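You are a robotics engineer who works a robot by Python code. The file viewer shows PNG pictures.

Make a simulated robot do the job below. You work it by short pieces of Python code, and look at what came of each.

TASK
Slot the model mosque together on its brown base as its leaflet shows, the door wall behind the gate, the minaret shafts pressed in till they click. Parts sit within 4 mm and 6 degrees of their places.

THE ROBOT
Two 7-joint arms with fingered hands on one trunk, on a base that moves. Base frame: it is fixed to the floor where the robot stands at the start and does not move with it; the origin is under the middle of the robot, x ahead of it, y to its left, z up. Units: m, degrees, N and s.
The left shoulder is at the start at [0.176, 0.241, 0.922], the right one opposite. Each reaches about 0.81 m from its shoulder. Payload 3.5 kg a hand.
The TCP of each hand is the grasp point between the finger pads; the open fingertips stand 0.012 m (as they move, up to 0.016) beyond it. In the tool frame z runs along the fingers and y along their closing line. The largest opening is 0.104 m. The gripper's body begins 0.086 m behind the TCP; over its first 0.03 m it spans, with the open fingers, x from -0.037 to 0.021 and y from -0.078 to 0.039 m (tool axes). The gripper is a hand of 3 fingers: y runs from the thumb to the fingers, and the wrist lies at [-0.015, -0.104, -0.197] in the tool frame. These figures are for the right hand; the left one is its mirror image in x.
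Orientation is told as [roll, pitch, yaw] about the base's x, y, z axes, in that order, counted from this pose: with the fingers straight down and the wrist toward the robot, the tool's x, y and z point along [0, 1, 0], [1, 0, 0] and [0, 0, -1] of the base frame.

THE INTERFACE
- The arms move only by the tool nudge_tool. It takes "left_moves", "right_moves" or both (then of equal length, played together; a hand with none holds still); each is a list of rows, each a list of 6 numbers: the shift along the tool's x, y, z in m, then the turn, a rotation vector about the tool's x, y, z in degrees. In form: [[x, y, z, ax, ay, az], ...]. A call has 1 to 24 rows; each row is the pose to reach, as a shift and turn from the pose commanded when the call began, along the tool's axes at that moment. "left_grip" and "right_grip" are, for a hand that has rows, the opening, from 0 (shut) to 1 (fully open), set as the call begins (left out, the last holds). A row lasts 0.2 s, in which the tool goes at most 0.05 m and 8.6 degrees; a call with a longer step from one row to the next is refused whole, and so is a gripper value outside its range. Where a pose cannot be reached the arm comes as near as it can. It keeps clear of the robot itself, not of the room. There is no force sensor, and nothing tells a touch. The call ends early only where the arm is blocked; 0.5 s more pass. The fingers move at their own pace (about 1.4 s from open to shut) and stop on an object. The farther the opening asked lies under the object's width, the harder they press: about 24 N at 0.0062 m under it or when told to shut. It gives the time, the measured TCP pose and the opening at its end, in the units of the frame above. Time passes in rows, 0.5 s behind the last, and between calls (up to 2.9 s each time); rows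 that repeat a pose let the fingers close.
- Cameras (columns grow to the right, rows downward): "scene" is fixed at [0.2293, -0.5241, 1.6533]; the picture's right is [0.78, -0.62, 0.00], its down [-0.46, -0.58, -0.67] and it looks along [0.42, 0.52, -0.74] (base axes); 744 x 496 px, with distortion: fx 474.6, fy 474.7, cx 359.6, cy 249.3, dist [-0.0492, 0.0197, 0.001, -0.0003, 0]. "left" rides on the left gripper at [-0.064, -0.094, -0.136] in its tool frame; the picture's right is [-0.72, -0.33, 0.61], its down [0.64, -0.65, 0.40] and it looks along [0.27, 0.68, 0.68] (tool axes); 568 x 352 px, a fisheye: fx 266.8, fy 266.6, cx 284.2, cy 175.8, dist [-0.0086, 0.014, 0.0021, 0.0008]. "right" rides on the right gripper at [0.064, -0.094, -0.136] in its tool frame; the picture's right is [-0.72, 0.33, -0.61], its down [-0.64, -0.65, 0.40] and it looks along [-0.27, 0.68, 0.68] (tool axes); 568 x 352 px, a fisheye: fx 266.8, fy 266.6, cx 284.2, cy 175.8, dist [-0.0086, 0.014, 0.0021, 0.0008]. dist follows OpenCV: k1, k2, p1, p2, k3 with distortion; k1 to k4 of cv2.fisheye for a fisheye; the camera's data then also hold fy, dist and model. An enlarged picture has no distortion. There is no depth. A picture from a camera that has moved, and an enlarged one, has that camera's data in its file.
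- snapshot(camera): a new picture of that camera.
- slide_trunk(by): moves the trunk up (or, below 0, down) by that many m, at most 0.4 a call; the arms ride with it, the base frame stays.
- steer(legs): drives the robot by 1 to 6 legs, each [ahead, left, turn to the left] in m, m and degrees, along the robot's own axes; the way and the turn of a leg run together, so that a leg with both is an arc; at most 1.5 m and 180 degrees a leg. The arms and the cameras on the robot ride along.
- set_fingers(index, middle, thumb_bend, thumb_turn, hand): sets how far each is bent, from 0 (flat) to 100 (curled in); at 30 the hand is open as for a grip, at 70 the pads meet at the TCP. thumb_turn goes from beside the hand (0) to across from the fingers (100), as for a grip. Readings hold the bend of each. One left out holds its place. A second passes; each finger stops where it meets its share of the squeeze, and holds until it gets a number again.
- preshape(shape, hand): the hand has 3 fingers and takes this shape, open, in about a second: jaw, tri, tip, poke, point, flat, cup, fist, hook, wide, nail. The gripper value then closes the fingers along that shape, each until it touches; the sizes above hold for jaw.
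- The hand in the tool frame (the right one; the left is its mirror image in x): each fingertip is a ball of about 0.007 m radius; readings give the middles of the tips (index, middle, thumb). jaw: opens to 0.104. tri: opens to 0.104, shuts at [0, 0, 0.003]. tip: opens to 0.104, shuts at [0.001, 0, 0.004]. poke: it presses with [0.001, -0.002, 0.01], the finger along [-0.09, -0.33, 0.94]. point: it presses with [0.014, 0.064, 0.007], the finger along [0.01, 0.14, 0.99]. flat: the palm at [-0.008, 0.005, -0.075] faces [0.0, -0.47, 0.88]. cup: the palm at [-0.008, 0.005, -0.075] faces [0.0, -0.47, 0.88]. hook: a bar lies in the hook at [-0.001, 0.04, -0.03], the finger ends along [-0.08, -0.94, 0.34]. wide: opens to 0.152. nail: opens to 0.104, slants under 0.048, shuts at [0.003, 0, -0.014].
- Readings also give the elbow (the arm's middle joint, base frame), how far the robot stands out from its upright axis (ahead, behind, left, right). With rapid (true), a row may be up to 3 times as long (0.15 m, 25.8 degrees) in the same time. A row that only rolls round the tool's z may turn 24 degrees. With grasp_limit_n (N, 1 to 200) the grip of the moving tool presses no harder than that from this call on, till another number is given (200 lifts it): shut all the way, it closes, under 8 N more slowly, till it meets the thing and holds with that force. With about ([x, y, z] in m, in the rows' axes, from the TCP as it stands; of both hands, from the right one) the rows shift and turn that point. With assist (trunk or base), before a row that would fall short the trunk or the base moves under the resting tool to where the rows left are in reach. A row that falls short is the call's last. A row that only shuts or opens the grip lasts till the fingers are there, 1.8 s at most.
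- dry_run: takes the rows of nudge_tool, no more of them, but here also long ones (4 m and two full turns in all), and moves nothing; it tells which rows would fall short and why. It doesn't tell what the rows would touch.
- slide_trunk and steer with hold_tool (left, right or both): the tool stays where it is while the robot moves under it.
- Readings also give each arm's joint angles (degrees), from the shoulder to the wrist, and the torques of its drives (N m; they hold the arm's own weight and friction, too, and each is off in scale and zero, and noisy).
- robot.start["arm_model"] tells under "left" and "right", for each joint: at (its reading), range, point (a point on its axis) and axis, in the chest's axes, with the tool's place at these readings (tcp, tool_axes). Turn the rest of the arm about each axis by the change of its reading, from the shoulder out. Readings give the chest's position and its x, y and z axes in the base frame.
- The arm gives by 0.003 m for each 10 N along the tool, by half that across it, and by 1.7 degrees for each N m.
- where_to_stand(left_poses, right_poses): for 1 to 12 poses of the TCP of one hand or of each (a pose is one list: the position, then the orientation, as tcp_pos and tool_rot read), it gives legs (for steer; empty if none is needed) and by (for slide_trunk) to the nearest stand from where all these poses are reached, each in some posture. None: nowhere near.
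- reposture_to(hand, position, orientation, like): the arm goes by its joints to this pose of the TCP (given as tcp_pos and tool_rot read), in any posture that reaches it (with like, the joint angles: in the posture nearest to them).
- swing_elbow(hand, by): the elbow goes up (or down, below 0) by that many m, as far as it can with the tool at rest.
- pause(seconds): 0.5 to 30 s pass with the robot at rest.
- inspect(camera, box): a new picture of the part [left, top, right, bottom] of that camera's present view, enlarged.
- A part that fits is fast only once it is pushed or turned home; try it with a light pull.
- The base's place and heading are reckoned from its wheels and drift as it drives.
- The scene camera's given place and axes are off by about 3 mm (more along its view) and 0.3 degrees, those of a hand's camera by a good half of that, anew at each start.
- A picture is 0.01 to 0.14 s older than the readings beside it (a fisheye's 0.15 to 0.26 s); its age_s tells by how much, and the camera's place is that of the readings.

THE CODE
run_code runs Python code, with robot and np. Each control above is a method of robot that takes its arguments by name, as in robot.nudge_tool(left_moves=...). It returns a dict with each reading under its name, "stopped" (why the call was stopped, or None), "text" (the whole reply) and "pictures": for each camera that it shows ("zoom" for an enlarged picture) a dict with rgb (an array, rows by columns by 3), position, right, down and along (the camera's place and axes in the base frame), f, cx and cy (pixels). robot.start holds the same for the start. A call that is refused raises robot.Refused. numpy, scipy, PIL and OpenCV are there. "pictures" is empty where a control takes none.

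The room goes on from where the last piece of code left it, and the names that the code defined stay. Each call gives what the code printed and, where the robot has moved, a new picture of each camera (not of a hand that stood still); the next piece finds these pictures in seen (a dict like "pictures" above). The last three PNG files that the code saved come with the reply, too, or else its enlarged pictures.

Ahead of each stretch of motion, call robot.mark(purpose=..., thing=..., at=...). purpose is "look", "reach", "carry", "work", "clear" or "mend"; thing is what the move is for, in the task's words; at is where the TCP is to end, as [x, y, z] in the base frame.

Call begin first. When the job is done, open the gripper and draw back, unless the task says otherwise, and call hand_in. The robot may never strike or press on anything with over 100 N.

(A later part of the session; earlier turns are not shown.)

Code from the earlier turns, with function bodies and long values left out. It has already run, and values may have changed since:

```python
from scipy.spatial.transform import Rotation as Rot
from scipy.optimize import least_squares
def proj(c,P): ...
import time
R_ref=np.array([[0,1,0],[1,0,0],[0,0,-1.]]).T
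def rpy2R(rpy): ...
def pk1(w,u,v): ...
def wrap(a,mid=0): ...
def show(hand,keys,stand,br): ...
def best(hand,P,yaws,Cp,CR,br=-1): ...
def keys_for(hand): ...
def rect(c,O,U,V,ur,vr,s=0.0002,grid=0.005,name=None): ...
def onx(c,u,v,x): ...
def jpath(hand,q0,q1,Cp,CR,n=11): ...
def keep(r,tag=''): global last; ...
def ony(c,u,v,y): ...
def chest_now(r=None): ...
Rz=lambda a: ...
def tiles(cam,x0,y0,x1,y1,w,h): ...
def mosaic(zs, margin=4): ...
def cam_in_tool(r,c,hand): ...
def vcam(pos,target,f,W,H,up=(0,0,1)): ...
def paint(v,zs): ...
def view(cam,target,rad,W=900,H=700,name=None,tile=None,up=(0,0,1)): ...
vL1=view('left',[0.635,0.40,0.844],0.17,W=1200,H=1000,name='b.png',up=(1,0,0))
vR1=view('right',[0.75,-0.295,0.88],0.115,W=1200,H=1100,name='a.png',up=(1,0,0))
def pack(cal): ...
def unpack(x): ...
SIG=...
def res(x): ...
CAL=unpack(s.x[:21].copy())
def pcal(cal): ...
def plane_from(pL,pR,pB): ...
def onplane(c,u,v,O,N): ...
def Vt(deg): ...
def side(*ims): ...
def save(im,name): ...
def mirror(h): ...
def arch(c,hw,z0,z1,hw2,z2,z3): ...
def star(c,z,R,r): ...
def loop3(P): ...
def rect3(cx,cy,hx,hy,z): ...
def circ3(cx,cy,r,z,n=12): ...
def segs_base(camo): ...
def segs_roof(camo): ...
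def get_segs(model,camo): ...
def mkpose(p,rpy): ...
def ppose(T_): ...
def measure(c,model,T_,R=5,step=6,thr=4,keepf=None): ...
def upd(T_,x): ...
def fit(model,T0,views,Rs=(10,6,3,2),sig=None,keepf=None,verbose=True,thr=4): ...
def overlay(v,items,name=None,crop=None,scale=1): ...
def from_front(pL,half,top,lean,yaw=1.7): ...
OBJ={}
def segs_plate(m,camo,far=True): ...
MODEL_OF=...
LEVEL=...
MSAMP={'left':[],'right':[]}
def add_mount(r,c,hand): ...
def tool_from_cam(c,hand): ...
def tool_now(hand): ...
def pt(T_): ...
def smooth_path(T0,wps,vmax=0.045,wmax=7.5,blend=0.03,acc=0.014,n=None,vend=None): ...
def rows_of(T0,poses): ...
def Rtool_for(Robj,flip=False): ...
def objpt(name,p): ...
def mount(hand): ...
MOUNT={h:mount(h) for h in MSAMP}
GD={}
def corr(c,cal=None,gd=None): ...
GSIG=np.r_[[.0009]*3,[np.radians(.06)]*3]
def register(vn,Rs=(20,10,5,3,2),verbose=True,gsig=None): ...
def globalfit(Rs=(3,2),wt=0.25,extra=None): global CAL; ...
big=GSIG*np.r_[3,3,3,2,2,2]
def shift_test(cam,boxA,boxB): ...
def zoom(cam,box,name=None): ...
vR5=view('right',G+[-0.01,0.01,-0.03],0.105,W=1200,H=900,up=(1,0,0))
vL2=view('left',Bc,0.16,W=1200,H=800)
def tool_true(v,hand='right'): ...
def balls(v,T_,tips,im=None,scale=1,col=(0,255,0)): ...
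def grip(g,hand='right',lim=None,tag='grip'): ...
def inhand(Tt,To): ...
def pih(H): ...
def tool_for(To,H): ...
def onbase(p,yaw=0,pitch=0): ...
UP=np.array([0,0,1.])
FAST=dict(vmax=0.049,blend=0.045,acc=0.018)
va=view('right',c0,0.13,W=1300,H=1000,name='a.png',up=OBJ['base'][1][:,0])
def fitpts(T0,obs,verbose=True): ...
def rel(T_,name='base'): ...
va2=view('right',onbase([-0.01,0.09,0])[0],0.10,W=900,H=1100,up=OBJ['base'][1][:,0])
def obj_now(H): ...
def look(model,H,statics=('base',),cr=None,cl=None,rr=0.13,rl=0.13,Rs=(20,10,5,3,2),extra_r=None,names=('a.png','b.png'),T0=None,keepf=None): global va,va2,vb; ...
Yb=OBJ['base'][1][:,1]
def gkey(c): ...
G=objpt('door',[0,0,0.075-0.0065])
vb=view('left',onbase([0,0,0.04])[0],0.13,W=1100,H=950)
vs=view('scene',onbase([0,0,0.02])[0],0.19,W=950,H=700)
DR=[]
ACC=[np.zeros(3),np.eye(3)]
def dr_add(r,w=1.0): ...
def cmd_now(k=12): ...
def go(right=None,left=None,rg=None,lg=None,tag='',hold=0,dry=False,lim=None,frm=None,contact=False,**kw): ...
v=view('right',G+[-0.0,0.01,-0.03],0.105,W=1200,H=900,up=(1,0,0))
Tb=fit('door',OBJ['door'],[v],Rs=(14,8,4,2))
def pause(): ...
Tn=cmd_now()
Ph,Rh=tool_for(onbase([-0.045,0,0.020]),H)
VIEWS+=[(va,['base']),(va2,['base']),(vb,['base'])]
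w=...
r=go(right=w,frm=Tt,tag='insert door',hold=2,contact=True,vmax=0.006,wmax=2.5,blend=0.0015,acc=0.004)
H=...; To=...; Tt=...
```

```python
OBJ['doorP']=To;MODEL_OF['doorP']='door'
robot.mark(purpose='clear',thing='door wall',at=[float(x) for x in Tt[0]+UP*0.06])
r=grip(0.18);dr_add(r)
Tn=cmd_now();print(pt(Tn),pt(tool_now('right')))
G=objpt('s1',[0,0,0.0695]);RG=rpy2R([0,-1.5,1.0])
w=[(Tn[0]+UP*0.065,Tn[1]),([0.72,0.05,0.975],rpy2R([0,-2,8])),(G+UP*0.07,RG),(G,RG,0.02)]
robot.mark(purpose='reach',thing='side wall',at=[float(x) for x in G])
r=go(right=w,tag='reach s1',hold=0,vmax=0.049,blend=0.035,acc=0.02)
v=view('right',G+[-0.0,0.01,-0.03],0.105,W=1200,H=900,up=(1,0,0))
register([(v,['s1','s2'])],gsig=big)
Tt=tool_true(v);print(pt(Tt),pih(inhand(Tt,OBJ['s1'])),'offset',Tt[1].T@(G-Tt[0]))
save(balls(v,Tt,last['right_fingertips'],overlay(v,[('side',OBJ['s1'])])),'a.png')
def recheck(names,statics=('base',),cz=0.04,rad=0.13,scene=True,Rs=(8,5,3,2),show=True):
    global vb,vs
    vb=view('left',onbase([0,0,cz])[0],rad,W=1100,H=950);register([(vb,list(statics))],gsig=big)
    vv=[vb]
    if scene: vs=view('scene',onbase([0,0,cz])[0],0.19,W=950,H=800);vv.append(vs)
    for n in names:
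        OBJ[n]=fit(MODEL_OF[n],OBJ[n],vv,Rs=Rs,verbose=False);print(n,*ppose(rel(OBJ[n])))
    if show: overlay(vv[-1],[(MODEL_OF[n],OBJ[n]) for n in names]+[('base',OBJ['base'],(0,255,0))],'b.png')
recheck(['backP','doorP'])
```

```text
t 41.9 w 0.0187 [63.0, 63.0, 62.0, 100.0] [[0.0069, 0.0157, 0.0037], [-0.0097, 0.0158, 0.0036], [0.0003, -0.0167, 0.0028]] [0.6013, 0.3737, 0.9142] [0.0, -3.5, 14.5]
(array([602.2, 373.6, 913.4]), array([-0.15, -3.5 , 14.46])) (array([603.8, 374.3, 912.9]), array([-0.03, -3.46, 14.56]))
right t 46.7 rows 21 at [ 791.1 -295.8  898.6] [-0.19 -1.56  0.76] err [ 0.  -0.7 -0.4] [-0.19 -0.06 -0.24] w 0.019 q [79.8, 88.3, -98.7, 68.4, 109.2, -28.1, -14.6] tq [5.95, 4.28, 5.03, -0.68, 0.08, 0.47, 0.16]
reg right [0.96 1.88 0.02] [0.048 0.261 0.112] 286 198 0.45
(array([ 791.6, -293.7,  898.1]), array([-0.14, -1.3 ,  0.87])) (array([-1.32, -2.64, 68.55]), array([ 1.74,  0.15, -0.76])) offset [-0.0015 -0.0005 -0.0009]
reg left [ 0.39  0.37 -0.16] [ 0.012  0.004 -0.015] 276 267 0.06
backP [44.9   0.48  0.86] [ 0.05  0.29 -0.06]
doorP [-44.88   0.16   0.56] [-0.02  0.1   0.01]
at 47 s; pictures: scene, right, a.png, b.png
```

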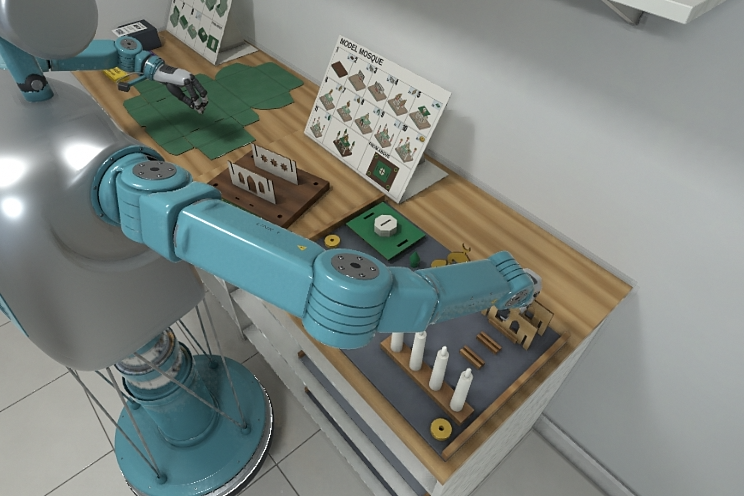

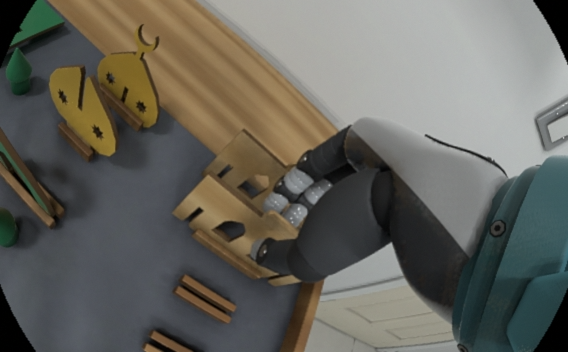

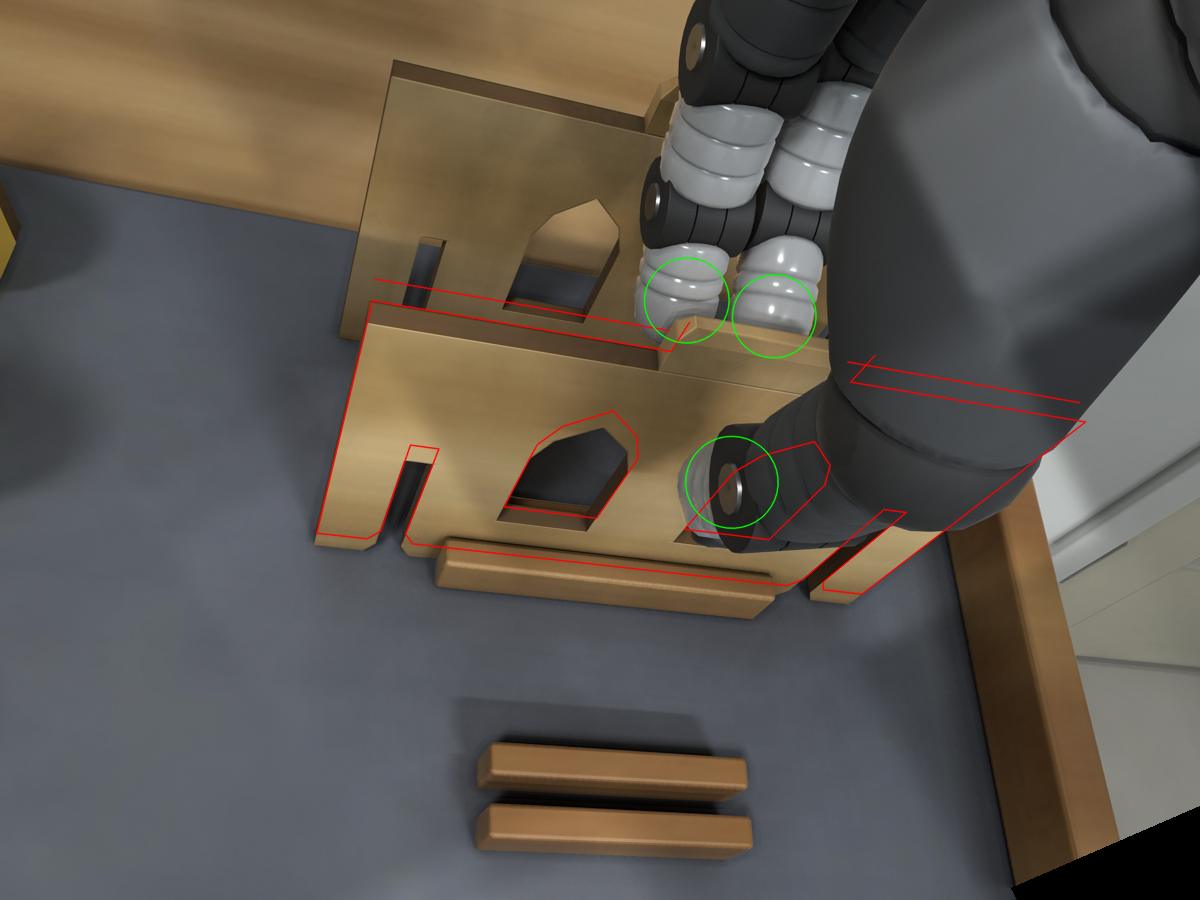

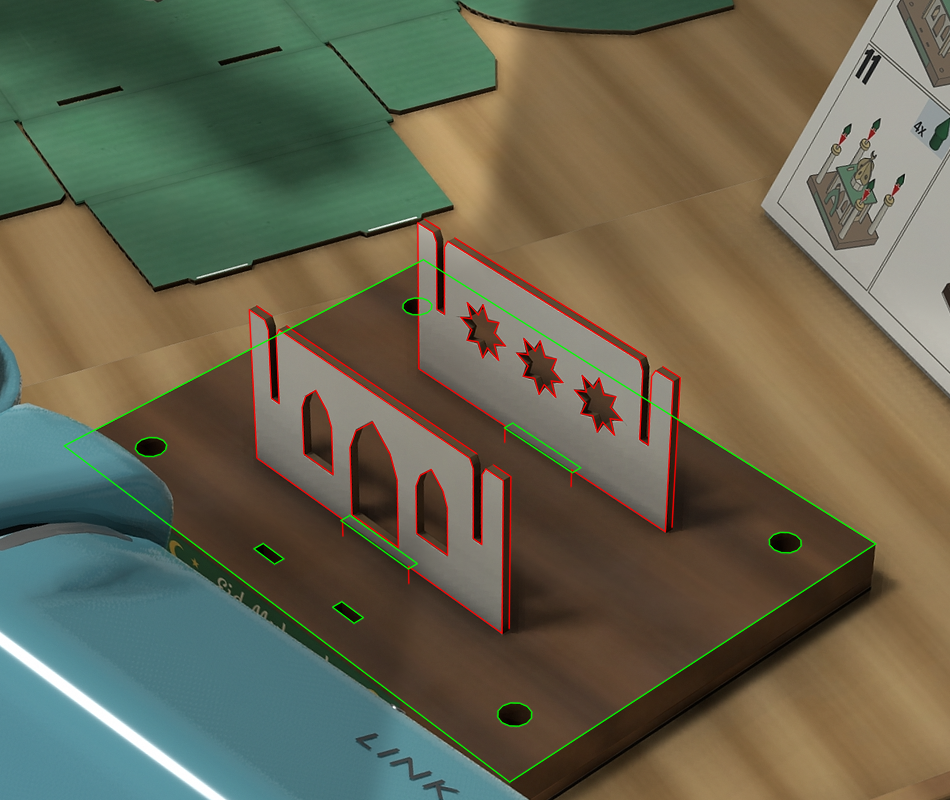

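```python
r=grip(0.0);dr_add(r,0.5)
v=view('right',G+[-0.0,0.01,-0.03],0.105,W=1200,H=900,up=(1,0,0))
register([(v,['s2'])],gsig=GSIG)
Tb=fit('side',OBJ['s1'],[v],Rs=(14,8,4,2));Tt=tool_true(v);H=inhand(Tt,Tb);print(pih(H))
overlay(v,[('side',Tb),('side',OBJ['s2'],(0,255,0))],'a.png')
def mkH(p,rv): return np.array(p)/1000,Rot.from_rotvec(np.radians(rv)).as_matrix()@R_ref.T
Hp=mkH([H[0][0]*1000+0.8,-5.3,H[0][2]*1000],[3.4,0.6,-1.5])
Tn=cmd_now()
Ph,Rh=tool_for(onbase([0,-0.06,0.083],yaw=90),Hp)
w=[(Tn[0]+UP*0.02,Tn[1],0.018),(Tn[0]+UP*0.125,Tn[1]),([0.74,0.03,1.025],rpy2R([0,0,55])),(Ph+UP*0.025,Rh),(Ph,Rh,0.02)]
go(right=w,dry=True,**FAST)
```

```text
t 48.0 w 0.0003 [70.0, 70.0, 69.0, 100.0] [[0.0048, 0.0053, 0.0041], [-0.0107, 0.0057, 0.004], [0.0, -0.0099, 0.003]] [0.7901, -0.2957, 0.8993] [-0.3, -1.6, 0.8]
reg right [0.49 0.63 1.43] [ 0.004  0.02  -0.005] 207 158 0.43
side [ 788.79 -294.74  832.41] [0.41 0.28 1.85] [(299, 231, 0.34)]
(array([ 0.53, -4.52, 67.79]), array([ 1.81,  0.62, -1.07]))
rows 21 every row is in reach
right fingertips at the last pose, as now bent (base frame): [[0.655, 0.336, 0.992], [0.67, 0.342, 0.992], [0.664, 0.324, 0.992]]
at 48 s; pictures: scene, right, a.png
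```

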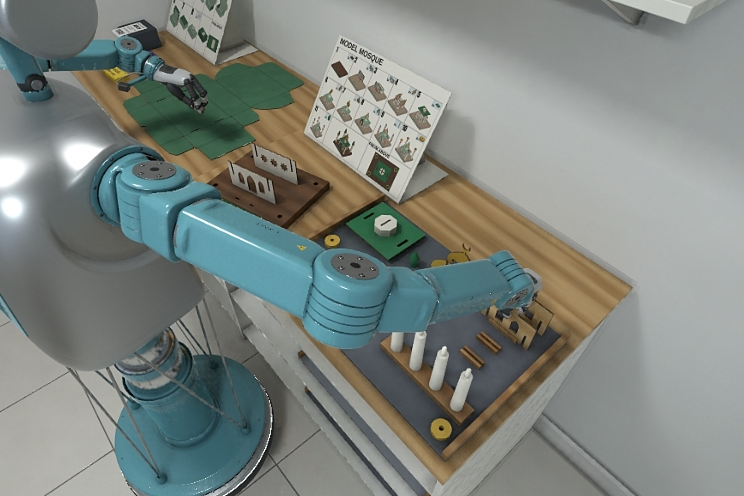

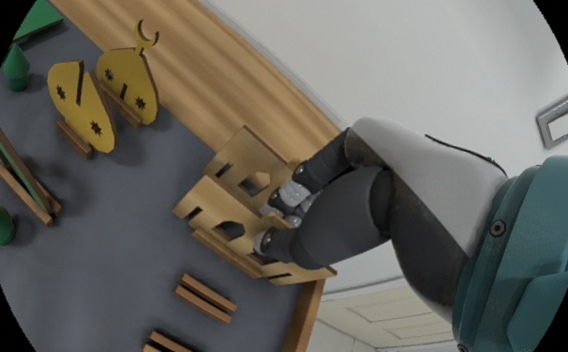

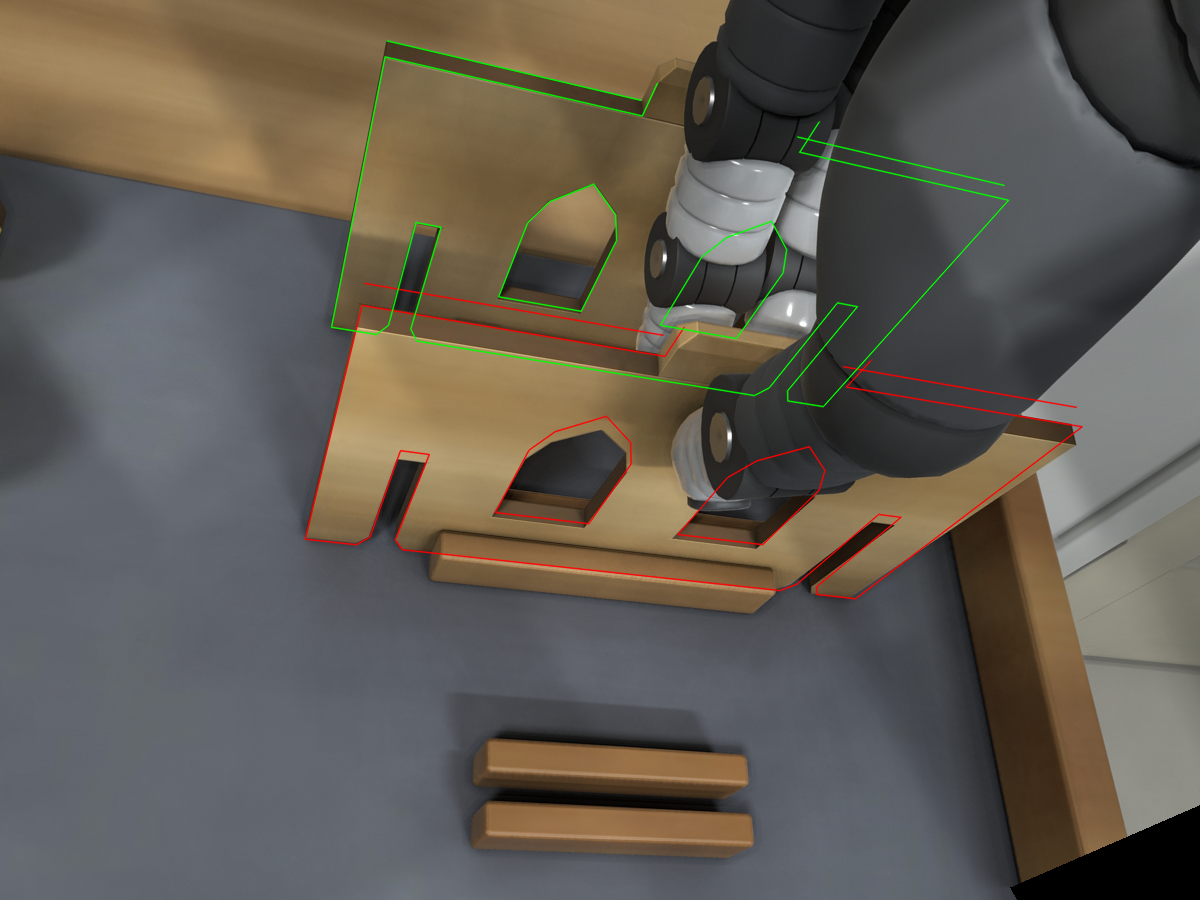

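```python
def score(model,T_,views,keepf=None):
    s=0
    for v in views:
        c=corr(v);P,q,N=measure(c,model,T_,2,keepf=keepf)
        if len(P): r=np.sum((proj(c,T_[0]+P@T_[1].T)-q)*N,1);s+=np.exp(-r**2/2).sum()
    return s
def fit_ms(model,T0,views,pivot=0.068,n=14,sp=(1.5,1.5,1.5),sr=(1,3,1.5),Rs=(12,6,3,2),seed=0,keepf=None,sig=None):
    rng=np.random.default_rng(seed);out=[]
    for i in range(n):
        k=0 if i==0 else 1;dR=Rot.from_rotvec(np.radians(rng.normal(size=3)*sr)*k).as_matrix();pv=np.array([0,0,pivot])
        Ti=(T0[0]+T0[1]@(pv-dR@pv+k*rng.normal(size=3)*np.array(sp)/1000),T0[1]@dR)
        Ti=fit(model,Ti,views,Rs=Rs,verbose=False,keepf=keepf,sig=sig);out.append((score(model,Ti,views,keepf),Ti))
    out.sort(key=lambda t:-t[0]);print('scores',[round(o[0]) for o in out[:6]],*ppose(out[0][1]));return out[0][1]
Tb=fit_ms('side',OBJ['s1'],[v]);H=inhand(Tt,Tb);print(pih(H))
def look(model,H,statics=('base',),cr=None,cl=None,rr=0.13,rl=0.13,extra_r=None,names=('a.png','b.png'),T0=None,keepf=None,pivot=0.068,n=10,regs=None):
    global va,vb,va2
    Te=T0 or obj_now(H);tn=tool_now('right')
    va=view('right',Te[0]+UP*0.01 if cr is None else cr,rr,W=1200,H=1000,up=tn[1][:,1])
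    vb=view('left',onbase([0,0,0.04])[0] if cl is None else cl,rl,W=1100,H=950)
    regs=list(regs or statics);vn=[(va,regs)]
    if extra_r is not None: va2=view('right',extra_r,0.10,W=900,H=1100,up=tn[1][:,1]);vn.append((va2,regs))
    register(vn,gsig=big,Rs=(12,6,3,2));register([(vb,regs)],gsig=big,Rs=(8,4,2))
    Tt=tool_true(va);Te=T0 or (Tt[0]+Tt[1]@H[0],Tt[1]@H[1])
    Ta=fit_ms(model,Te,[va],pivot=pivot,n=n,keepf=keepf);print('   own rel',*ppose(rel(Ta)))
    To=fit(model,Ta,[va,vb],Rs=(5,3,2),keepf=keepf);print('   both rel',*ppose(rel(To)))
    Hn=inhand(Tt,To);print('   in hand',*pih(Hn))
    st_=[(MODEL_OF[n],OBJ[n],(0,255,0)) for n in statics]
    if names[0]: overlay(va,[(model,To)]+st_,names[0])
    if names[1]: overlay(vb,[(model,To)]+st_,names[1])
    return Tt,To,Hn
Hp=mkH([H[0][0]*1000+0.8,-5.3,H[0][2]*1000],[3.4,0.6,-1.5])
Ph,Rh=tool_for(onbase([0,-0.06,0.083],yaw=90),Hp)
w=[(Tn[0]+UP*0.02,Tn[1],0.018),(Tn[0]+UP*0.125,Tn[1]),([0.74,0.03,1.025],rpy2R([0,0,55])),(Ph+UP*0.025,Rh),(Ph,Rh,0.02)]
robot.mark(purpose='carry',thing='side wall',at=[float(x) for x in Ph-UP*0.082])
r=go(right=w,tag='carry s1',**FAST)
if r:
    pause()
    Tt,To,H=look('side',Hp,statics=('base','backP','doorP'),cr=onbase([0,-0.05,0.08])[0],cl=onbase([0,-0.02,0.075])[0],extra_r=onbase([-0.07,-0.03,0.02])[0])
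```

```text
scores [383, 383, 243, 234, 234, 230] [ 790.05 -294.81  829.81] [ 0.22 -2.08  1.66]
(array([ 0.45, -3.33, 70.42]), array([-0.55,  0.44, -0.89]))
right t 52.7 rows 21 at [661.4 331.4 997.2] [ -0.56  -3.46 106.63] err [-1.1 -0.9 -1. ] [ 0.05  0.01 -0.02] w 0.0 q [88.6, 32.9, -83.5, 94.1, 106.0, -58.2, -37.3] tq [13.79, 0.62, 6.29, 1.03, 0.34, 0.45, 0.11]
reg right [1.94 2.14 1.36] [ 0.072 -0.148  0.052] 1312 1200 0.2
reg left [ 0.45  0.44 -0.21] [-0.006  0.007 -0.014] 929 835 0.24
scores [391, 391, 391, 391, 391, 246] [664.74 333.37 929.13] [ -1.14   0.19 109.82]
   own rel [  3.03 -58.6   84.52] [-1.14  0.18 91.69]
side [664.78 333.39 929.18] [ -1.2    0.17 109.81] [(433, 405, 0.28), (400, 323, 0.47)]
   both rel [  3.08 -58.59  84.58] [-1.2   0.16 91.68]
   in hand [-0.84 -7.47 69.33] [ 3.81 -0.41 -3.13]
at 53 s; pictures: scene, right, a.png, b.png
```

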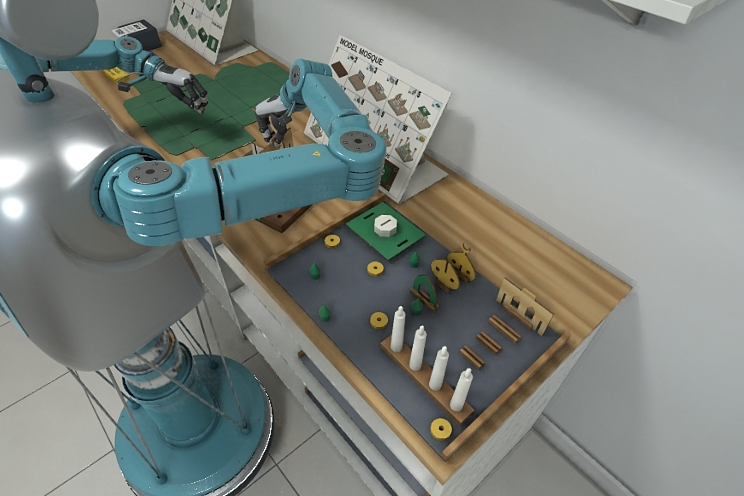

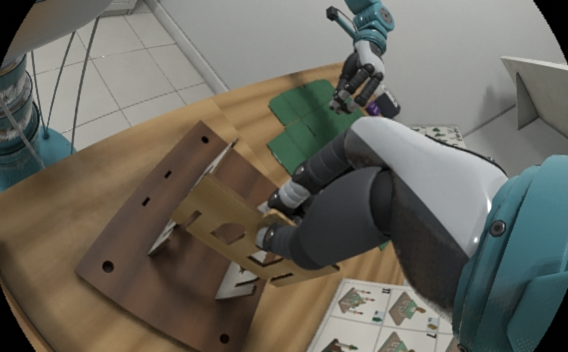

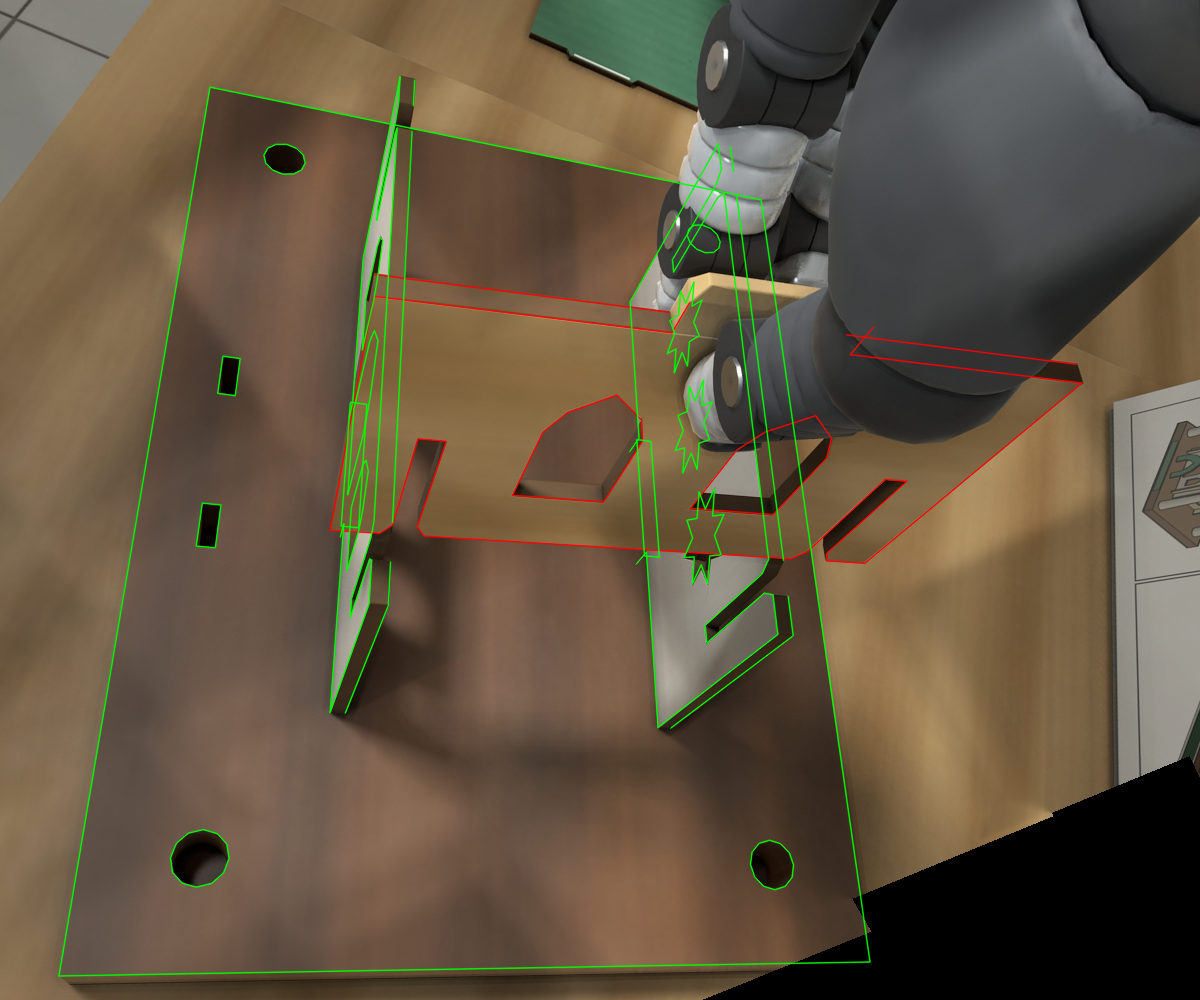

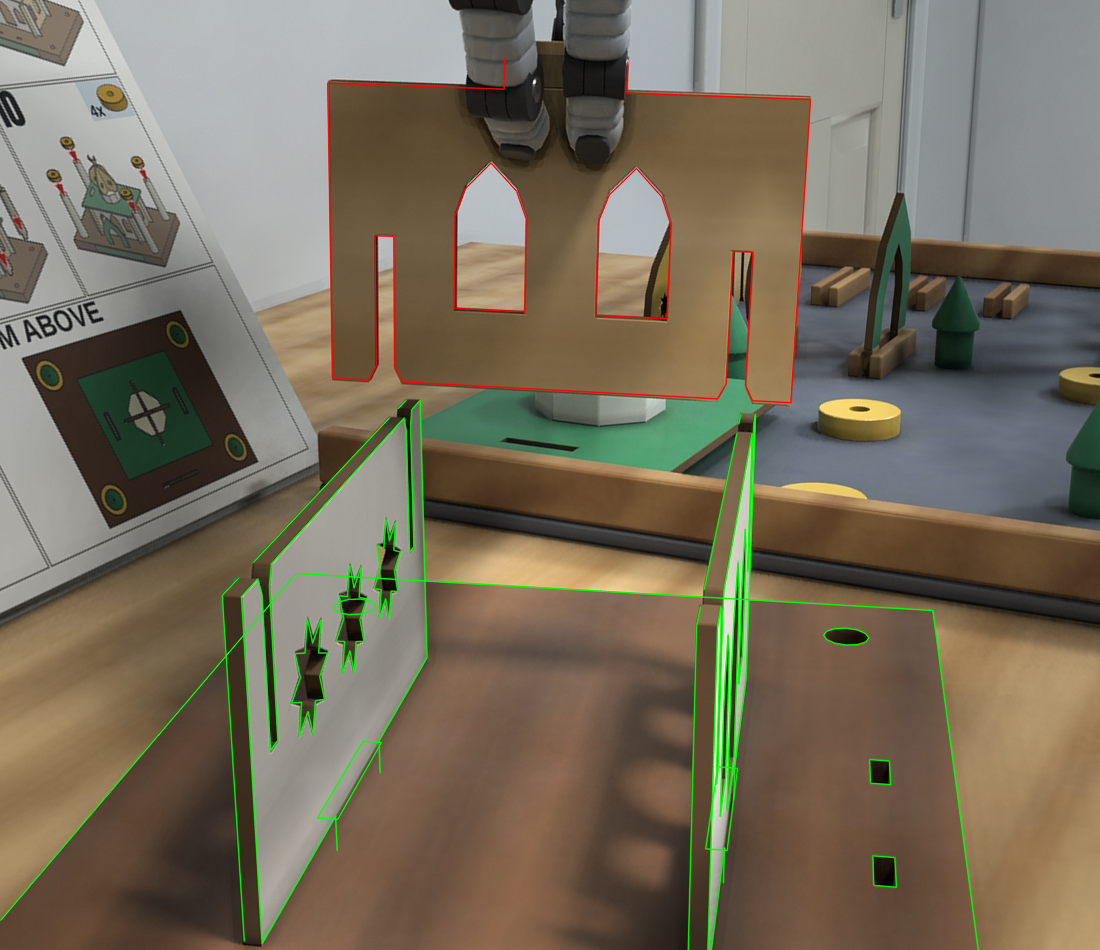

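```python
VIEWS+=[(va,['base']),(va2,['base']),(vb,['base'])]
def SW(y,z): return tool_for(onbase([0.0001,y,z],yaw=90.1),H)
w=[SW(-0.0597,0.080)+(0.005,),SW(-0.0597,0.070)+(0.004,),SW(-0.0597,0.044)+(0.01,),SW(-0.0597,0.032)+(0.005,),SW(-0.0597,0.0010)+(0.01,)]
robot.mark(purpose='carry',thing='side wall',at=[float(x) for x in w[-1][0]])
r=go(right=w,frm=Tt,tag='insert s1',contact=True,vmax=0.01,wmax=3,blend=0.0015,acc=0.004)
Tt,To,H=look('side',H,statics=('base','backP','doorP'),regs=('base',),cr=onbase([0,-0.05,0.03])[0],cl=onbase([0,-0.02,0.05])[0],extra_r=onbase([-0.07,-0.03,0.02])[0],n=6)
```

```text
right t 56.4 rows 14 at [659.4 331.9 914. ] [  0.39  -3.48 104.96] err [0.2 0.1 0.3] [-0.2  -0.35 -0.08] w 0.0 q [79.7, 31.9, -86.9, 90.6, 101.2, -51.1, -41.0] tq [13.61, -0.26, 5.81, 1.48, 0.44, 0.45, 0.11]
reg right [ 2.22 -0.78  0.81] [-0.062  0.007 -0.007] 314 286 0.19
reg left [ 0.65  0.37 -0.09] [-0.003  0.049 -0.018] 212 198 0.07
scores [290, 289, 289, 289, 206, 185] [662.78 327.31 845.14] [  0.12   0.75 108.19]
   own rel [ -0.71 -63.74   0.53] [ 0.12  0.74 90.05]
side [662.9  327.31 845.3 ] [  0.04   0.73 108.2 ] [(344, 293, 0.34), (249, 133, 0.82)]
   both rel [ -0.6  -63.78   0.69] [ 0.04  0.73 90.07]
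   in hand [-0.78 -8.   68.99] [ 4.16 -0.3  -3.23]
at 56 s; pictures: scene, right, a.png, b.png
```

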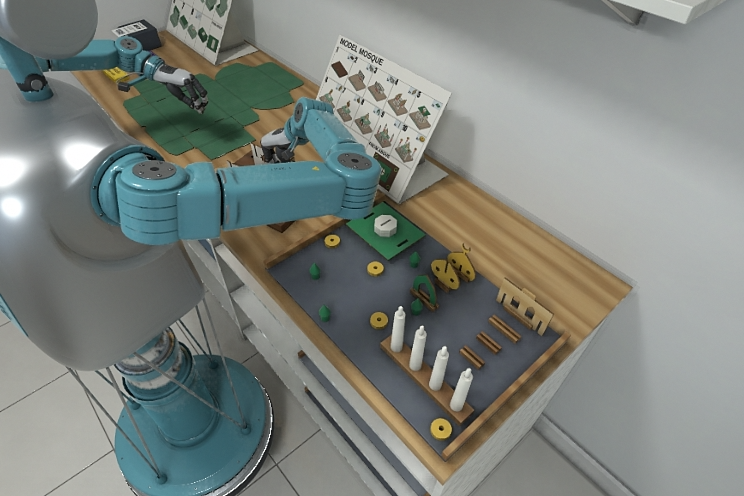

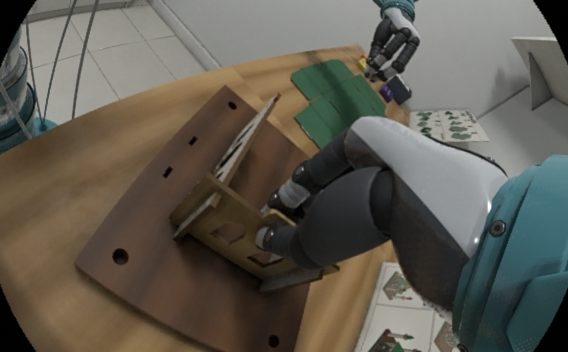

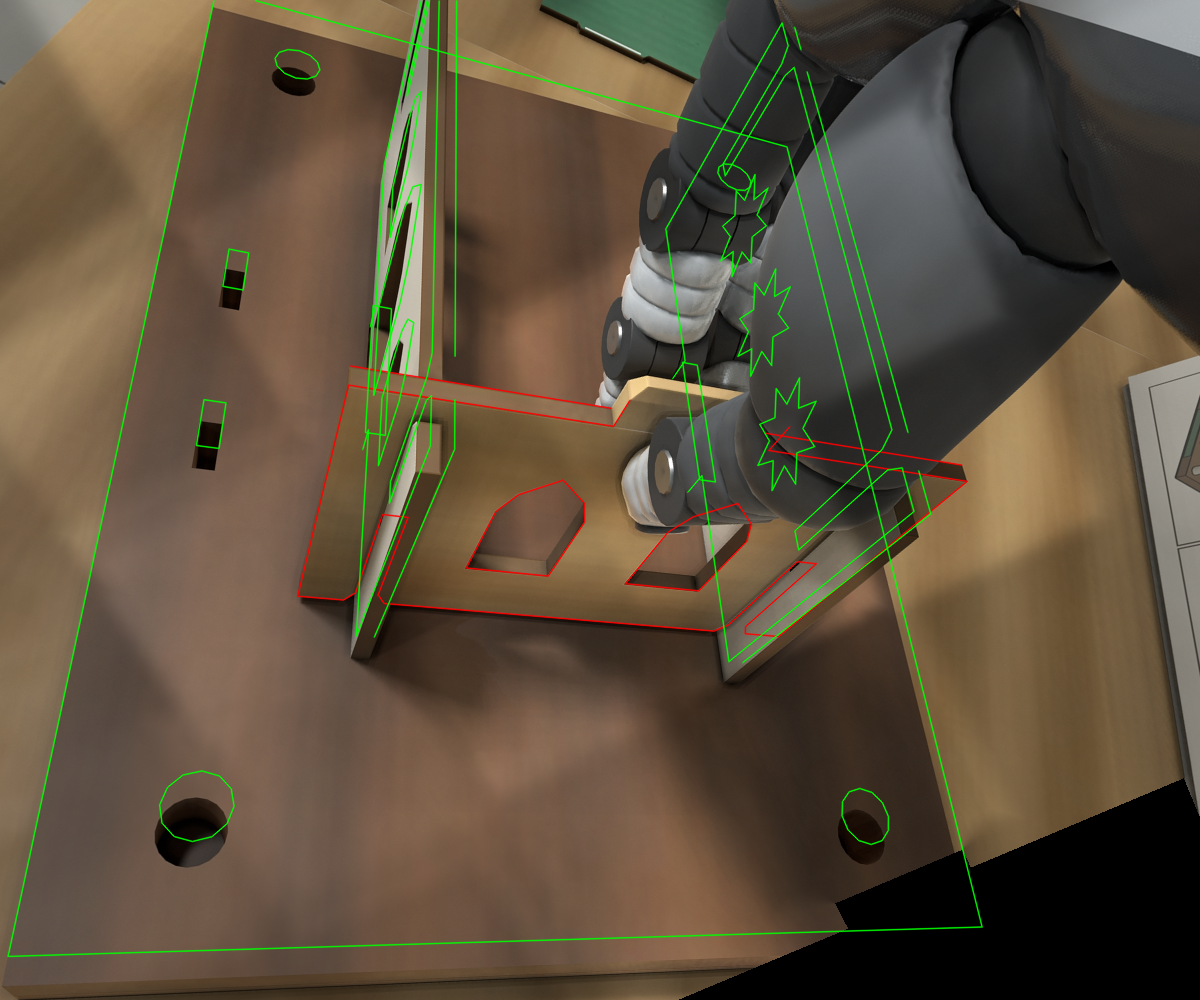

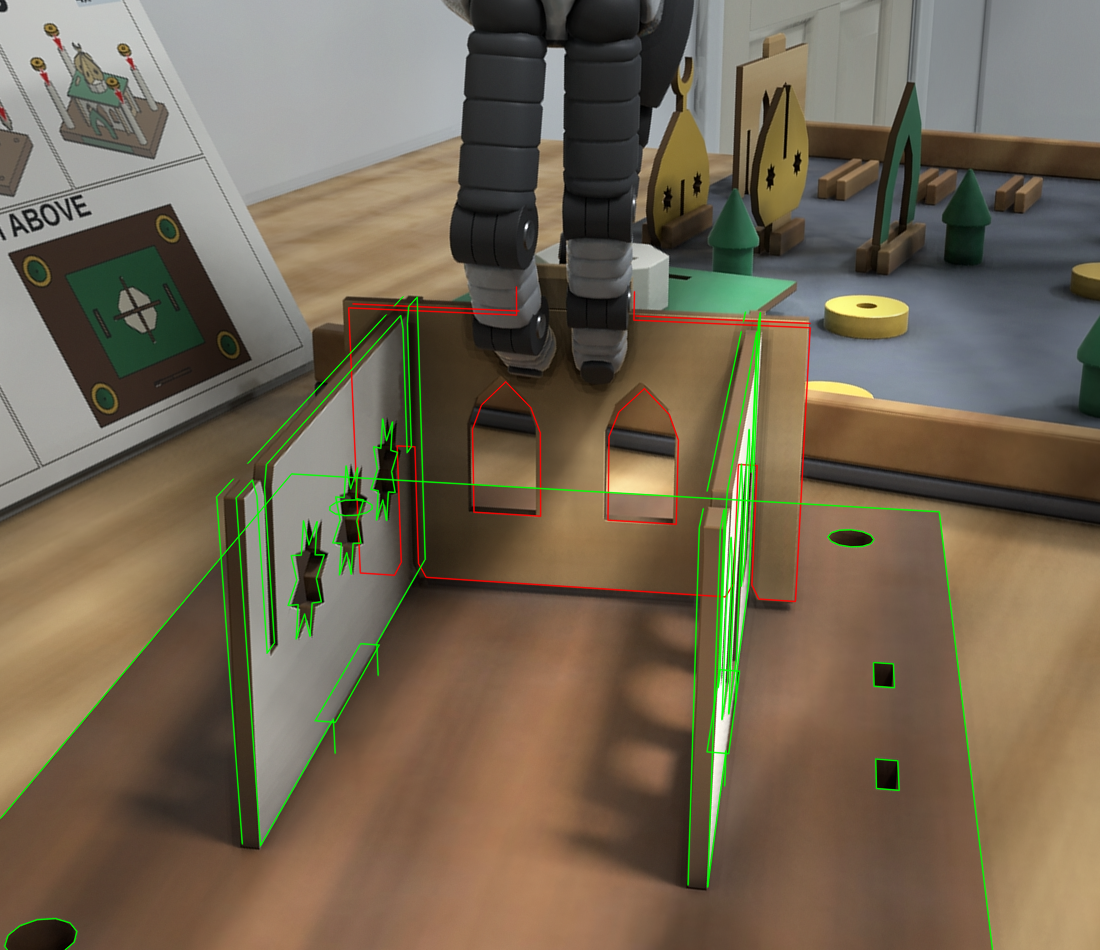

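```python
OBJ['s1P']=onbase([0,-0.0597,0.0008],yaw=90);MODEL_OF['s1P']='side'
robot.mark(purpose='clear',thing='side wall',at=[float(x) for x in tool_now('right')[0]+UP*0.06])
r=grip(0.18);dr_add(r)
_register=register
def register(vn,Rs=(12,6,3,2),verbose=True,gsig=None,n=1):
    k=gkey(vn[0][0]);rng=np.random.default_rng(1);best_=None;x0=GD.get(k,np.zeros(6)).copy()
    if k[0]=='right' and n==1: n=5
    for i in range(n):
        GD[k]=x0+(np.r_[rng.normal(size=3)*[.0015,.0015,.002]+[0,0,.001],0,0,0] if i else 0)
        _register(vn,Rs=Rs,verbose=False,gsig=gsig)
        sc=sum(score(MODEL_OF[n_],OBJ[n_],[v]) for v,ns in vn for n_ in ns)
        if best_ is None or sc>best_[0]: best_=(sc,GD[k].copy())
    GD[k]=best_[1]
    if verbose: print('reg',k,np.round(GD[k][:3]*1000,2),np.round(np.degrees(GD[k][3:]),3),round(best_[0]))
va=view('right',onbase([0,-0.05,0.03])[0],0.13,W=1200,H=1000,up=Yb);va2=view('right',onbase([-0.07,-0.03,0.02])[0],0.10,W=900,H=1100,up=Yb)
register([(va,['base']),(va2,['base'])],gsig=big);VIEWS+=[(va,['base']),(va2,['base'])]
STALE={gkey(vR1),gkey(vL1),gkey(vR5),gkey(vL2)}
def globalfit(Rs=(3,2),wt=0.25,extra=None):
    global CAL
    names=sorted({n for v,ns in VIEWS for n in ns});gs=sorted({gkey(v) for v,ns in VIEWS}-{None},key=str);o=21+6*len(names)
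    gsig=np.concatenate([GSIG*(4 if g in STALE else 1) for g in gs])
    for R in Rs:
        M=[]
        for vi,(v,ns) in enumerate(VIEWS):
            c=corr(v)
            for n in ns:
                m=measure(c,MODEL_OF[n],OBJ[n],R,step=16,keepf=v.get('keepf'))
                if len(m[0]): M.append((vi,n)+m)
        def parts(x):
            cal=unpack(x[:21]);Ts={n:upd(OBJ[n],x[21+6*i:27+6*i]) for i,n in enumerate(names)};gd={g:x[o+6*i:o+6*i+6] for i,g in enumerate(gs)};cs=[corr(v,cal,gd) for v,ns in VIEWS]
            return cal,Ts,gd,[np.sum((proj(cs[vi],Ts[n][0]+P@Ts[n][1].T)-q)*N,1) for vi,n,P,q,N in M]
        fs=max(0.6,R/4)
        def f(x):
            cal,Ts,gd,rs=parts(x);r=np.concatenate(rs);r=np.sign(r)*fs*np.sqrt(np.log1p((r/fs)**2))*wt/0.4
            pr=[x[:21]/SIG,x[21:o]/0.02,x[o:]/gsig]
            for n in names:
                if n in LEVEL: pr.append(Rot.from_matrix(Ts[n][1]).as_euler('xyz',degrees=True)[:2]/LEVEL[n])
            if extra: pr.append(extra(cal,Ts))
            return np.concatenate([r]+pr)
        s=least_squares(f,np.r_[pack(CAL),np.zeros(6*len(names)),np.concatenate([GD.get(g,np.zeros(6)) for g in gs])],x_scale=0.001,max_nfev=8)
        cal,Ts,gd,rs=parts(s.x);CAL={k:v.copy() for k,v in cal.items()};OBJ.update(Ts);GD.update({k:v.copy() for k,v in gd.items()})
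    pcal(CAL);cov=np.linalg.inv(s.jac.T@s.jac);sd=np.sqrt(np.diag(cov));print('sd');pcal(unpack(sd[:21]))
    for g in gs: print(g,np.round(GD[g][:3]*1000,2),np.round(np.degrees(GD[g][3:]),3))
    for i,n in enumerate(names): print(n,*ppose(OBJ[n]),np.round(sd[21+6*i:24+6*i]*1000,2),[(vi,round(float(np.median(abs(r))),2)) for (vi,nn,*_),r in zip(M,rs) if nn==n])
def refit(**kw):
    rels={n:rel(OBJ[n]) for n in OBJ if n.endswith('P')}
    globalfit(**kw)
    for n,(p,Rm) in rels.items(): OBJ[n]=(OBJ['base'][0]+OBJ['base'][1]@p,OBJ['base'][1]@Rm)
    for h in ('left','right'): print(h,'true cam in tool',(MOUNT[h][0]+MOUNT[h][1]@CAL[h][:3])*1000)
t0=time.time();refit();print(time.time()-t0)
```

```text
t 57.7 w 0.0179 [62.0, 63.0, 63.0, 100.0] [[0.0063, 0.0158, 0.0038], [-0.0108, 0.0156, 0.0028], [0.0, -0.0172, 0.0029]] [0.6605, 0.3329, 0.914] [0.4, -3.4, 104.9]
reg ('right', 57.7) [1.3  2.66 0.77] [ 0.08  -0.014 -0.02 ] 682
scene [-0.19  2.55  0.66] [0.256 0.19  0.246]
left [ 2.24 -0.11 -0.04] [-0.038 -0.03  -0.041]
right [ 0.25 -0.91 -1.67] [ 0.009  0.112 -0.097]
F0 [2.73 1.28] [0.133]
sd
scene [1.46 1.31 1.02] [0.043 0.069 0.073]
left [0.98 0.87 0.76] [0.067 0.061 0.049]
right [0.84 0.73 0.81] [0.061 0.055 0.062]
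F0 [1.12 1.12] [0.079]
('left', 0.392, 0.172, 1.2217) [-0.15 -0.19  0.25] [0.005 0.004 0.006]
('left', 12.2) [-1.35 -5.17  1.38] [ 0.236 -0.092  0.07 ]
('left', 15.3) [ 0.1  -0.06 -0.29] [-0.037  0.002 -0.023]
('left', 27.2) [ 0.06 -0.17 -0.15] [-0.004  0.014 -0.007]
('left', 38.7) [-0.   -0.08 -0.21] [ 0.013 -0.013 -0.003]
('left', 53.2) [ 0.2  -0.08 -0.18] [-0.01   0.014  0.001]
('right', 0.3441, -0.1147, 1.1889) [0.31 0.31 0.49] [ 0.015 -0.025  0.005]
('right', 12.2) [-0.07 -0.79 -1.08] [-0.059  0.071 -0.036]
('right', 15.3) [-0.81  1.45 -1.3 ] [ 0.054  0.038 -0.024]
('right', 27.2) [-0.63  0.52 -0.01] [0.039 0.024 0.01 ]
('right', 38.7) [-0.08 -0.28 -0.14] [-0.01   0.008  0.004]
('right', 53.2) [ 0.73 -0.05  0.46] [-0.001 -0.075  0.027]
('right', 57.7) [-0.24  0.4  -0.24] [ 0.03   0.011 -0.041]
back [ 739.53 -298.79  843.03] [-0.   -1.63  1.47] [1.15 0.65 1.13] [(0, 0.19), (4, 0.48), (8, 0.32)]
base [644.18 385.95 844.13] [-0.01  0.01 18.05] [0.53 0.55 1.09] [(2, 0.32), (3, 0.1), (5, 0.06), (9, 0.07), (12, 0.2), (13, 0.08), (14, 0.08), (15, 0.08), (16, 0.09), (17, 0.1), (18, 0.21), (19, 0.21), (20, 0.1), (21, 0.11), (22, 0.13)]
domeA [ 775.65 -137.92  845.4 ] [-0.01  0.98  1.24] [0.96 0.66 1.12] [(4, 0.45), (10, 0.72), (11, 0.49)]
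domeB [ 830.81 -136.51  829.29] [-0.    0.83  1.26] [0.96 0.69 1.13] [(4, 0.41), (10, 0.72), (11, 0.32)]
door [ 690.66 -300.03  842.94] [-0.01  2.33  1.46] [1.15 0.63 1.12] [(0, 0.12), (4, 0.36), (7, 0.12), (8, 0.19), (11, 0.19)]
gate [ 715.55 -139.55  843.18] [-0.   -2.28  1.27] [0.95 0.63 1.14] [(4, 0.3), (10, 0.51), (11, 0.4)]
roof [781.46  62.67 843.5 ] [0.02 0.   1.46] [0.75 0.68 1.14] [(1, 0.13), (4, 0.13), (6, 0.09)]
s1 [ 789.93 -297.51  829.16] [-0.    0.41  1.52] [1.16 0.67 1.14] [(0, 0.33), (4, 0.25), (8, 0.42)]
s2 [ 839.8  -296.23  829.14] [0.   0.6  1.49] [1.17 0.71 1.16] [(0, 0.33), (4, 0.26)]
left true cam in tool [ -64.5232  -95.6397 -135.7777]
right true cam in tool [  64.4601  -96.4605 -136.9221]
20.258275032043457
at 58 s; pictures: scene, right, 1414_zoom.png, 1415_zoom.png, 1416_zoom.png
```

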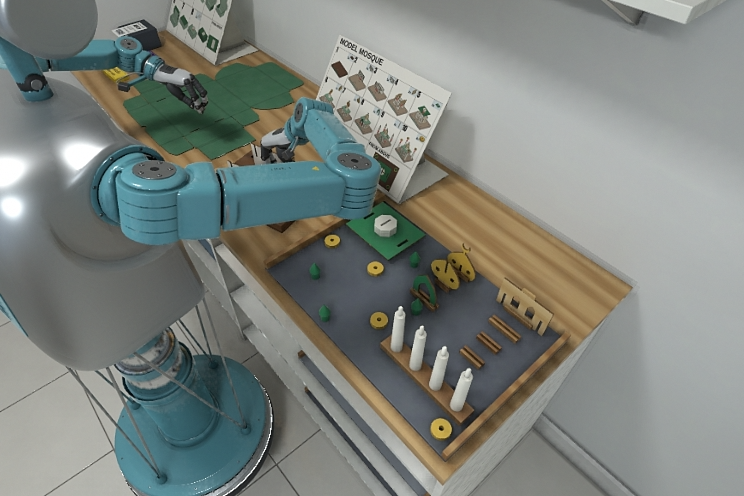

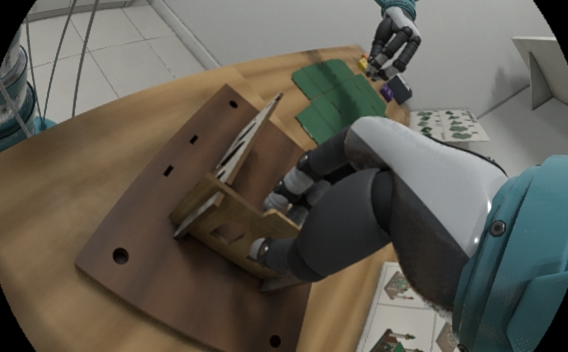

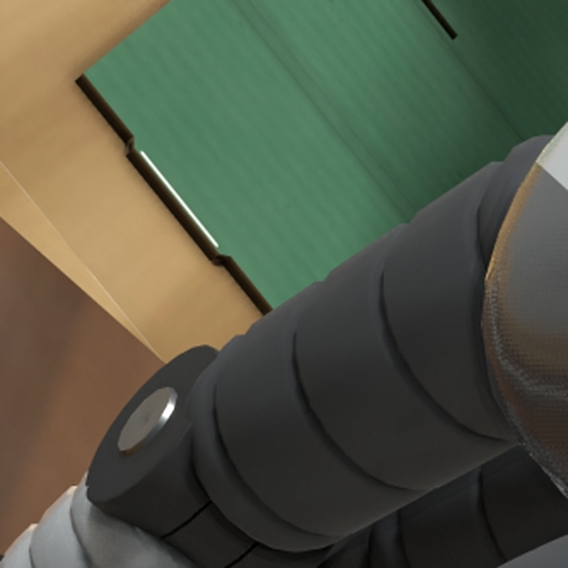

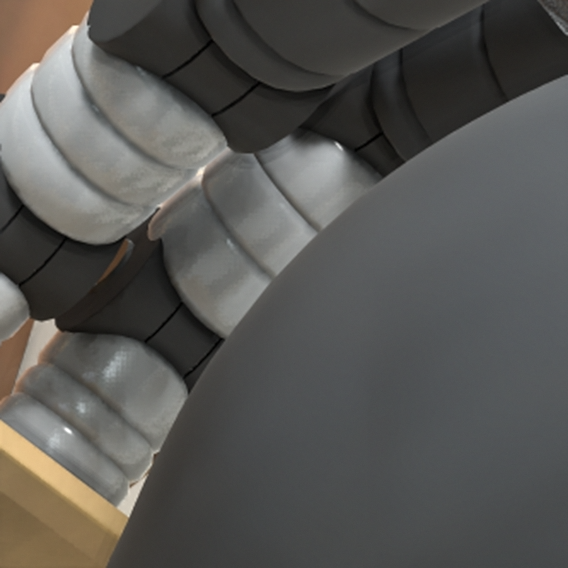

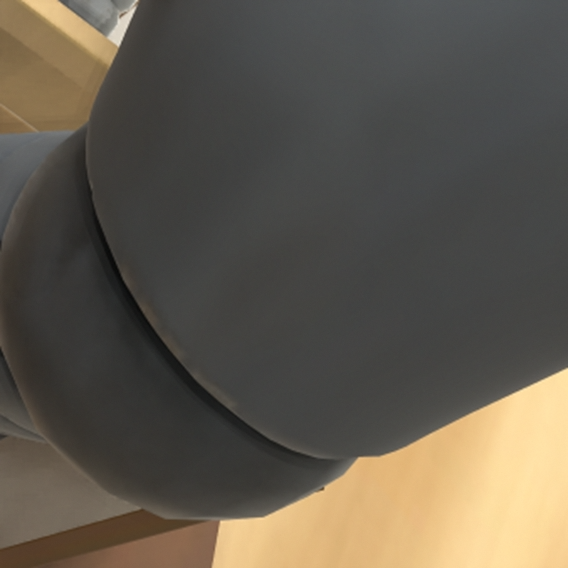

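```python
Xb=OBJ['base'][1][:,0];Yb=OBJ['base'][1][:,1]
Tn=cmd_now();print(pt(Tn),pt(tool_now('right')))
G=objpt('s2',[0,0.001,0.0695]);RG=rpy2R([0,-2.0,0.3])
w=[(Tn[0]+UP*0.065,Tn[1]),([0.76,0.03,0.98],rpy2R([0,-2,52])),(G+UP*0.07,RG),(G,RG,0.02)]
robot.mark(purpose='reach',thing='side wall',at=[float(x) for x in G])
r=go(right=w,tag='reach s2',hold=0,vmax=0.049,blend=0.035,acc=0.02)
v=view('right',G+[-0.0,0.01,-0.03],0.105,W=1200,H=900,up=(1,0,0))
Tb=fit_ms('side',OBJ['s2'],[v],sp=(1.5,1.5,3));Tt=tool_true(v);print(pih(inhand(Tt,Tb)),'offset',Tt[1].T@(Tb[0]+Tb[1]@[0,0,0.0695]-Tt[0]))
save(balls(v,Tt,last['right_fingertips'],overlay(v,[('side',Tb)])),'a.png')
recheck(['backP','doorP','s1P'])
```

```text
(array([661.1, 330.3, 914.4]), array([  0.62,  -3.49, 105.01])) (array([659.4, 332.1, 913.9]), array([  0.39,  -3.49, 104.96]))
right t 62.4 rows 21 at [ 839.6 -295.6  900.2] [ 0.27 -2.11  0.27] err [-0.9 -0.4  1.5] [ 0.27 -0.1  -0.02] w 0.0186 q [72.4, 77.6, -86.7, 52.1, 113.4, -33.2, -21.8] tq [8.7, 5.93, 4.18, -0.37, 0.12, 0.55, 0.17]
scores [320, 320, 320, 320, 272, 226] [ 839.46 -297.19  829.25] [0.19 0.3  1.55]
(array([-1.93, -2.76, 70.84]), array([ 2.42, -0.06, -1.27])) offset [-0.0018  0.0002  0.0014]
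reg ('left', 62.4) [ 0.12 -0.15 -0.34] [-0.004 -0.011 -0.009] 298
backP [44.66  0.55  0.91] [ 0.   -0.69 -0.18]
doorP [-45.07   0.42   0.77] [-0.05  0.01 -0.22]
s1P [ -0.64 -58.82   0.99] [-0.05 -0.18 90.09]
at 62 s; pictures: scene, right, a.png, b.png
```

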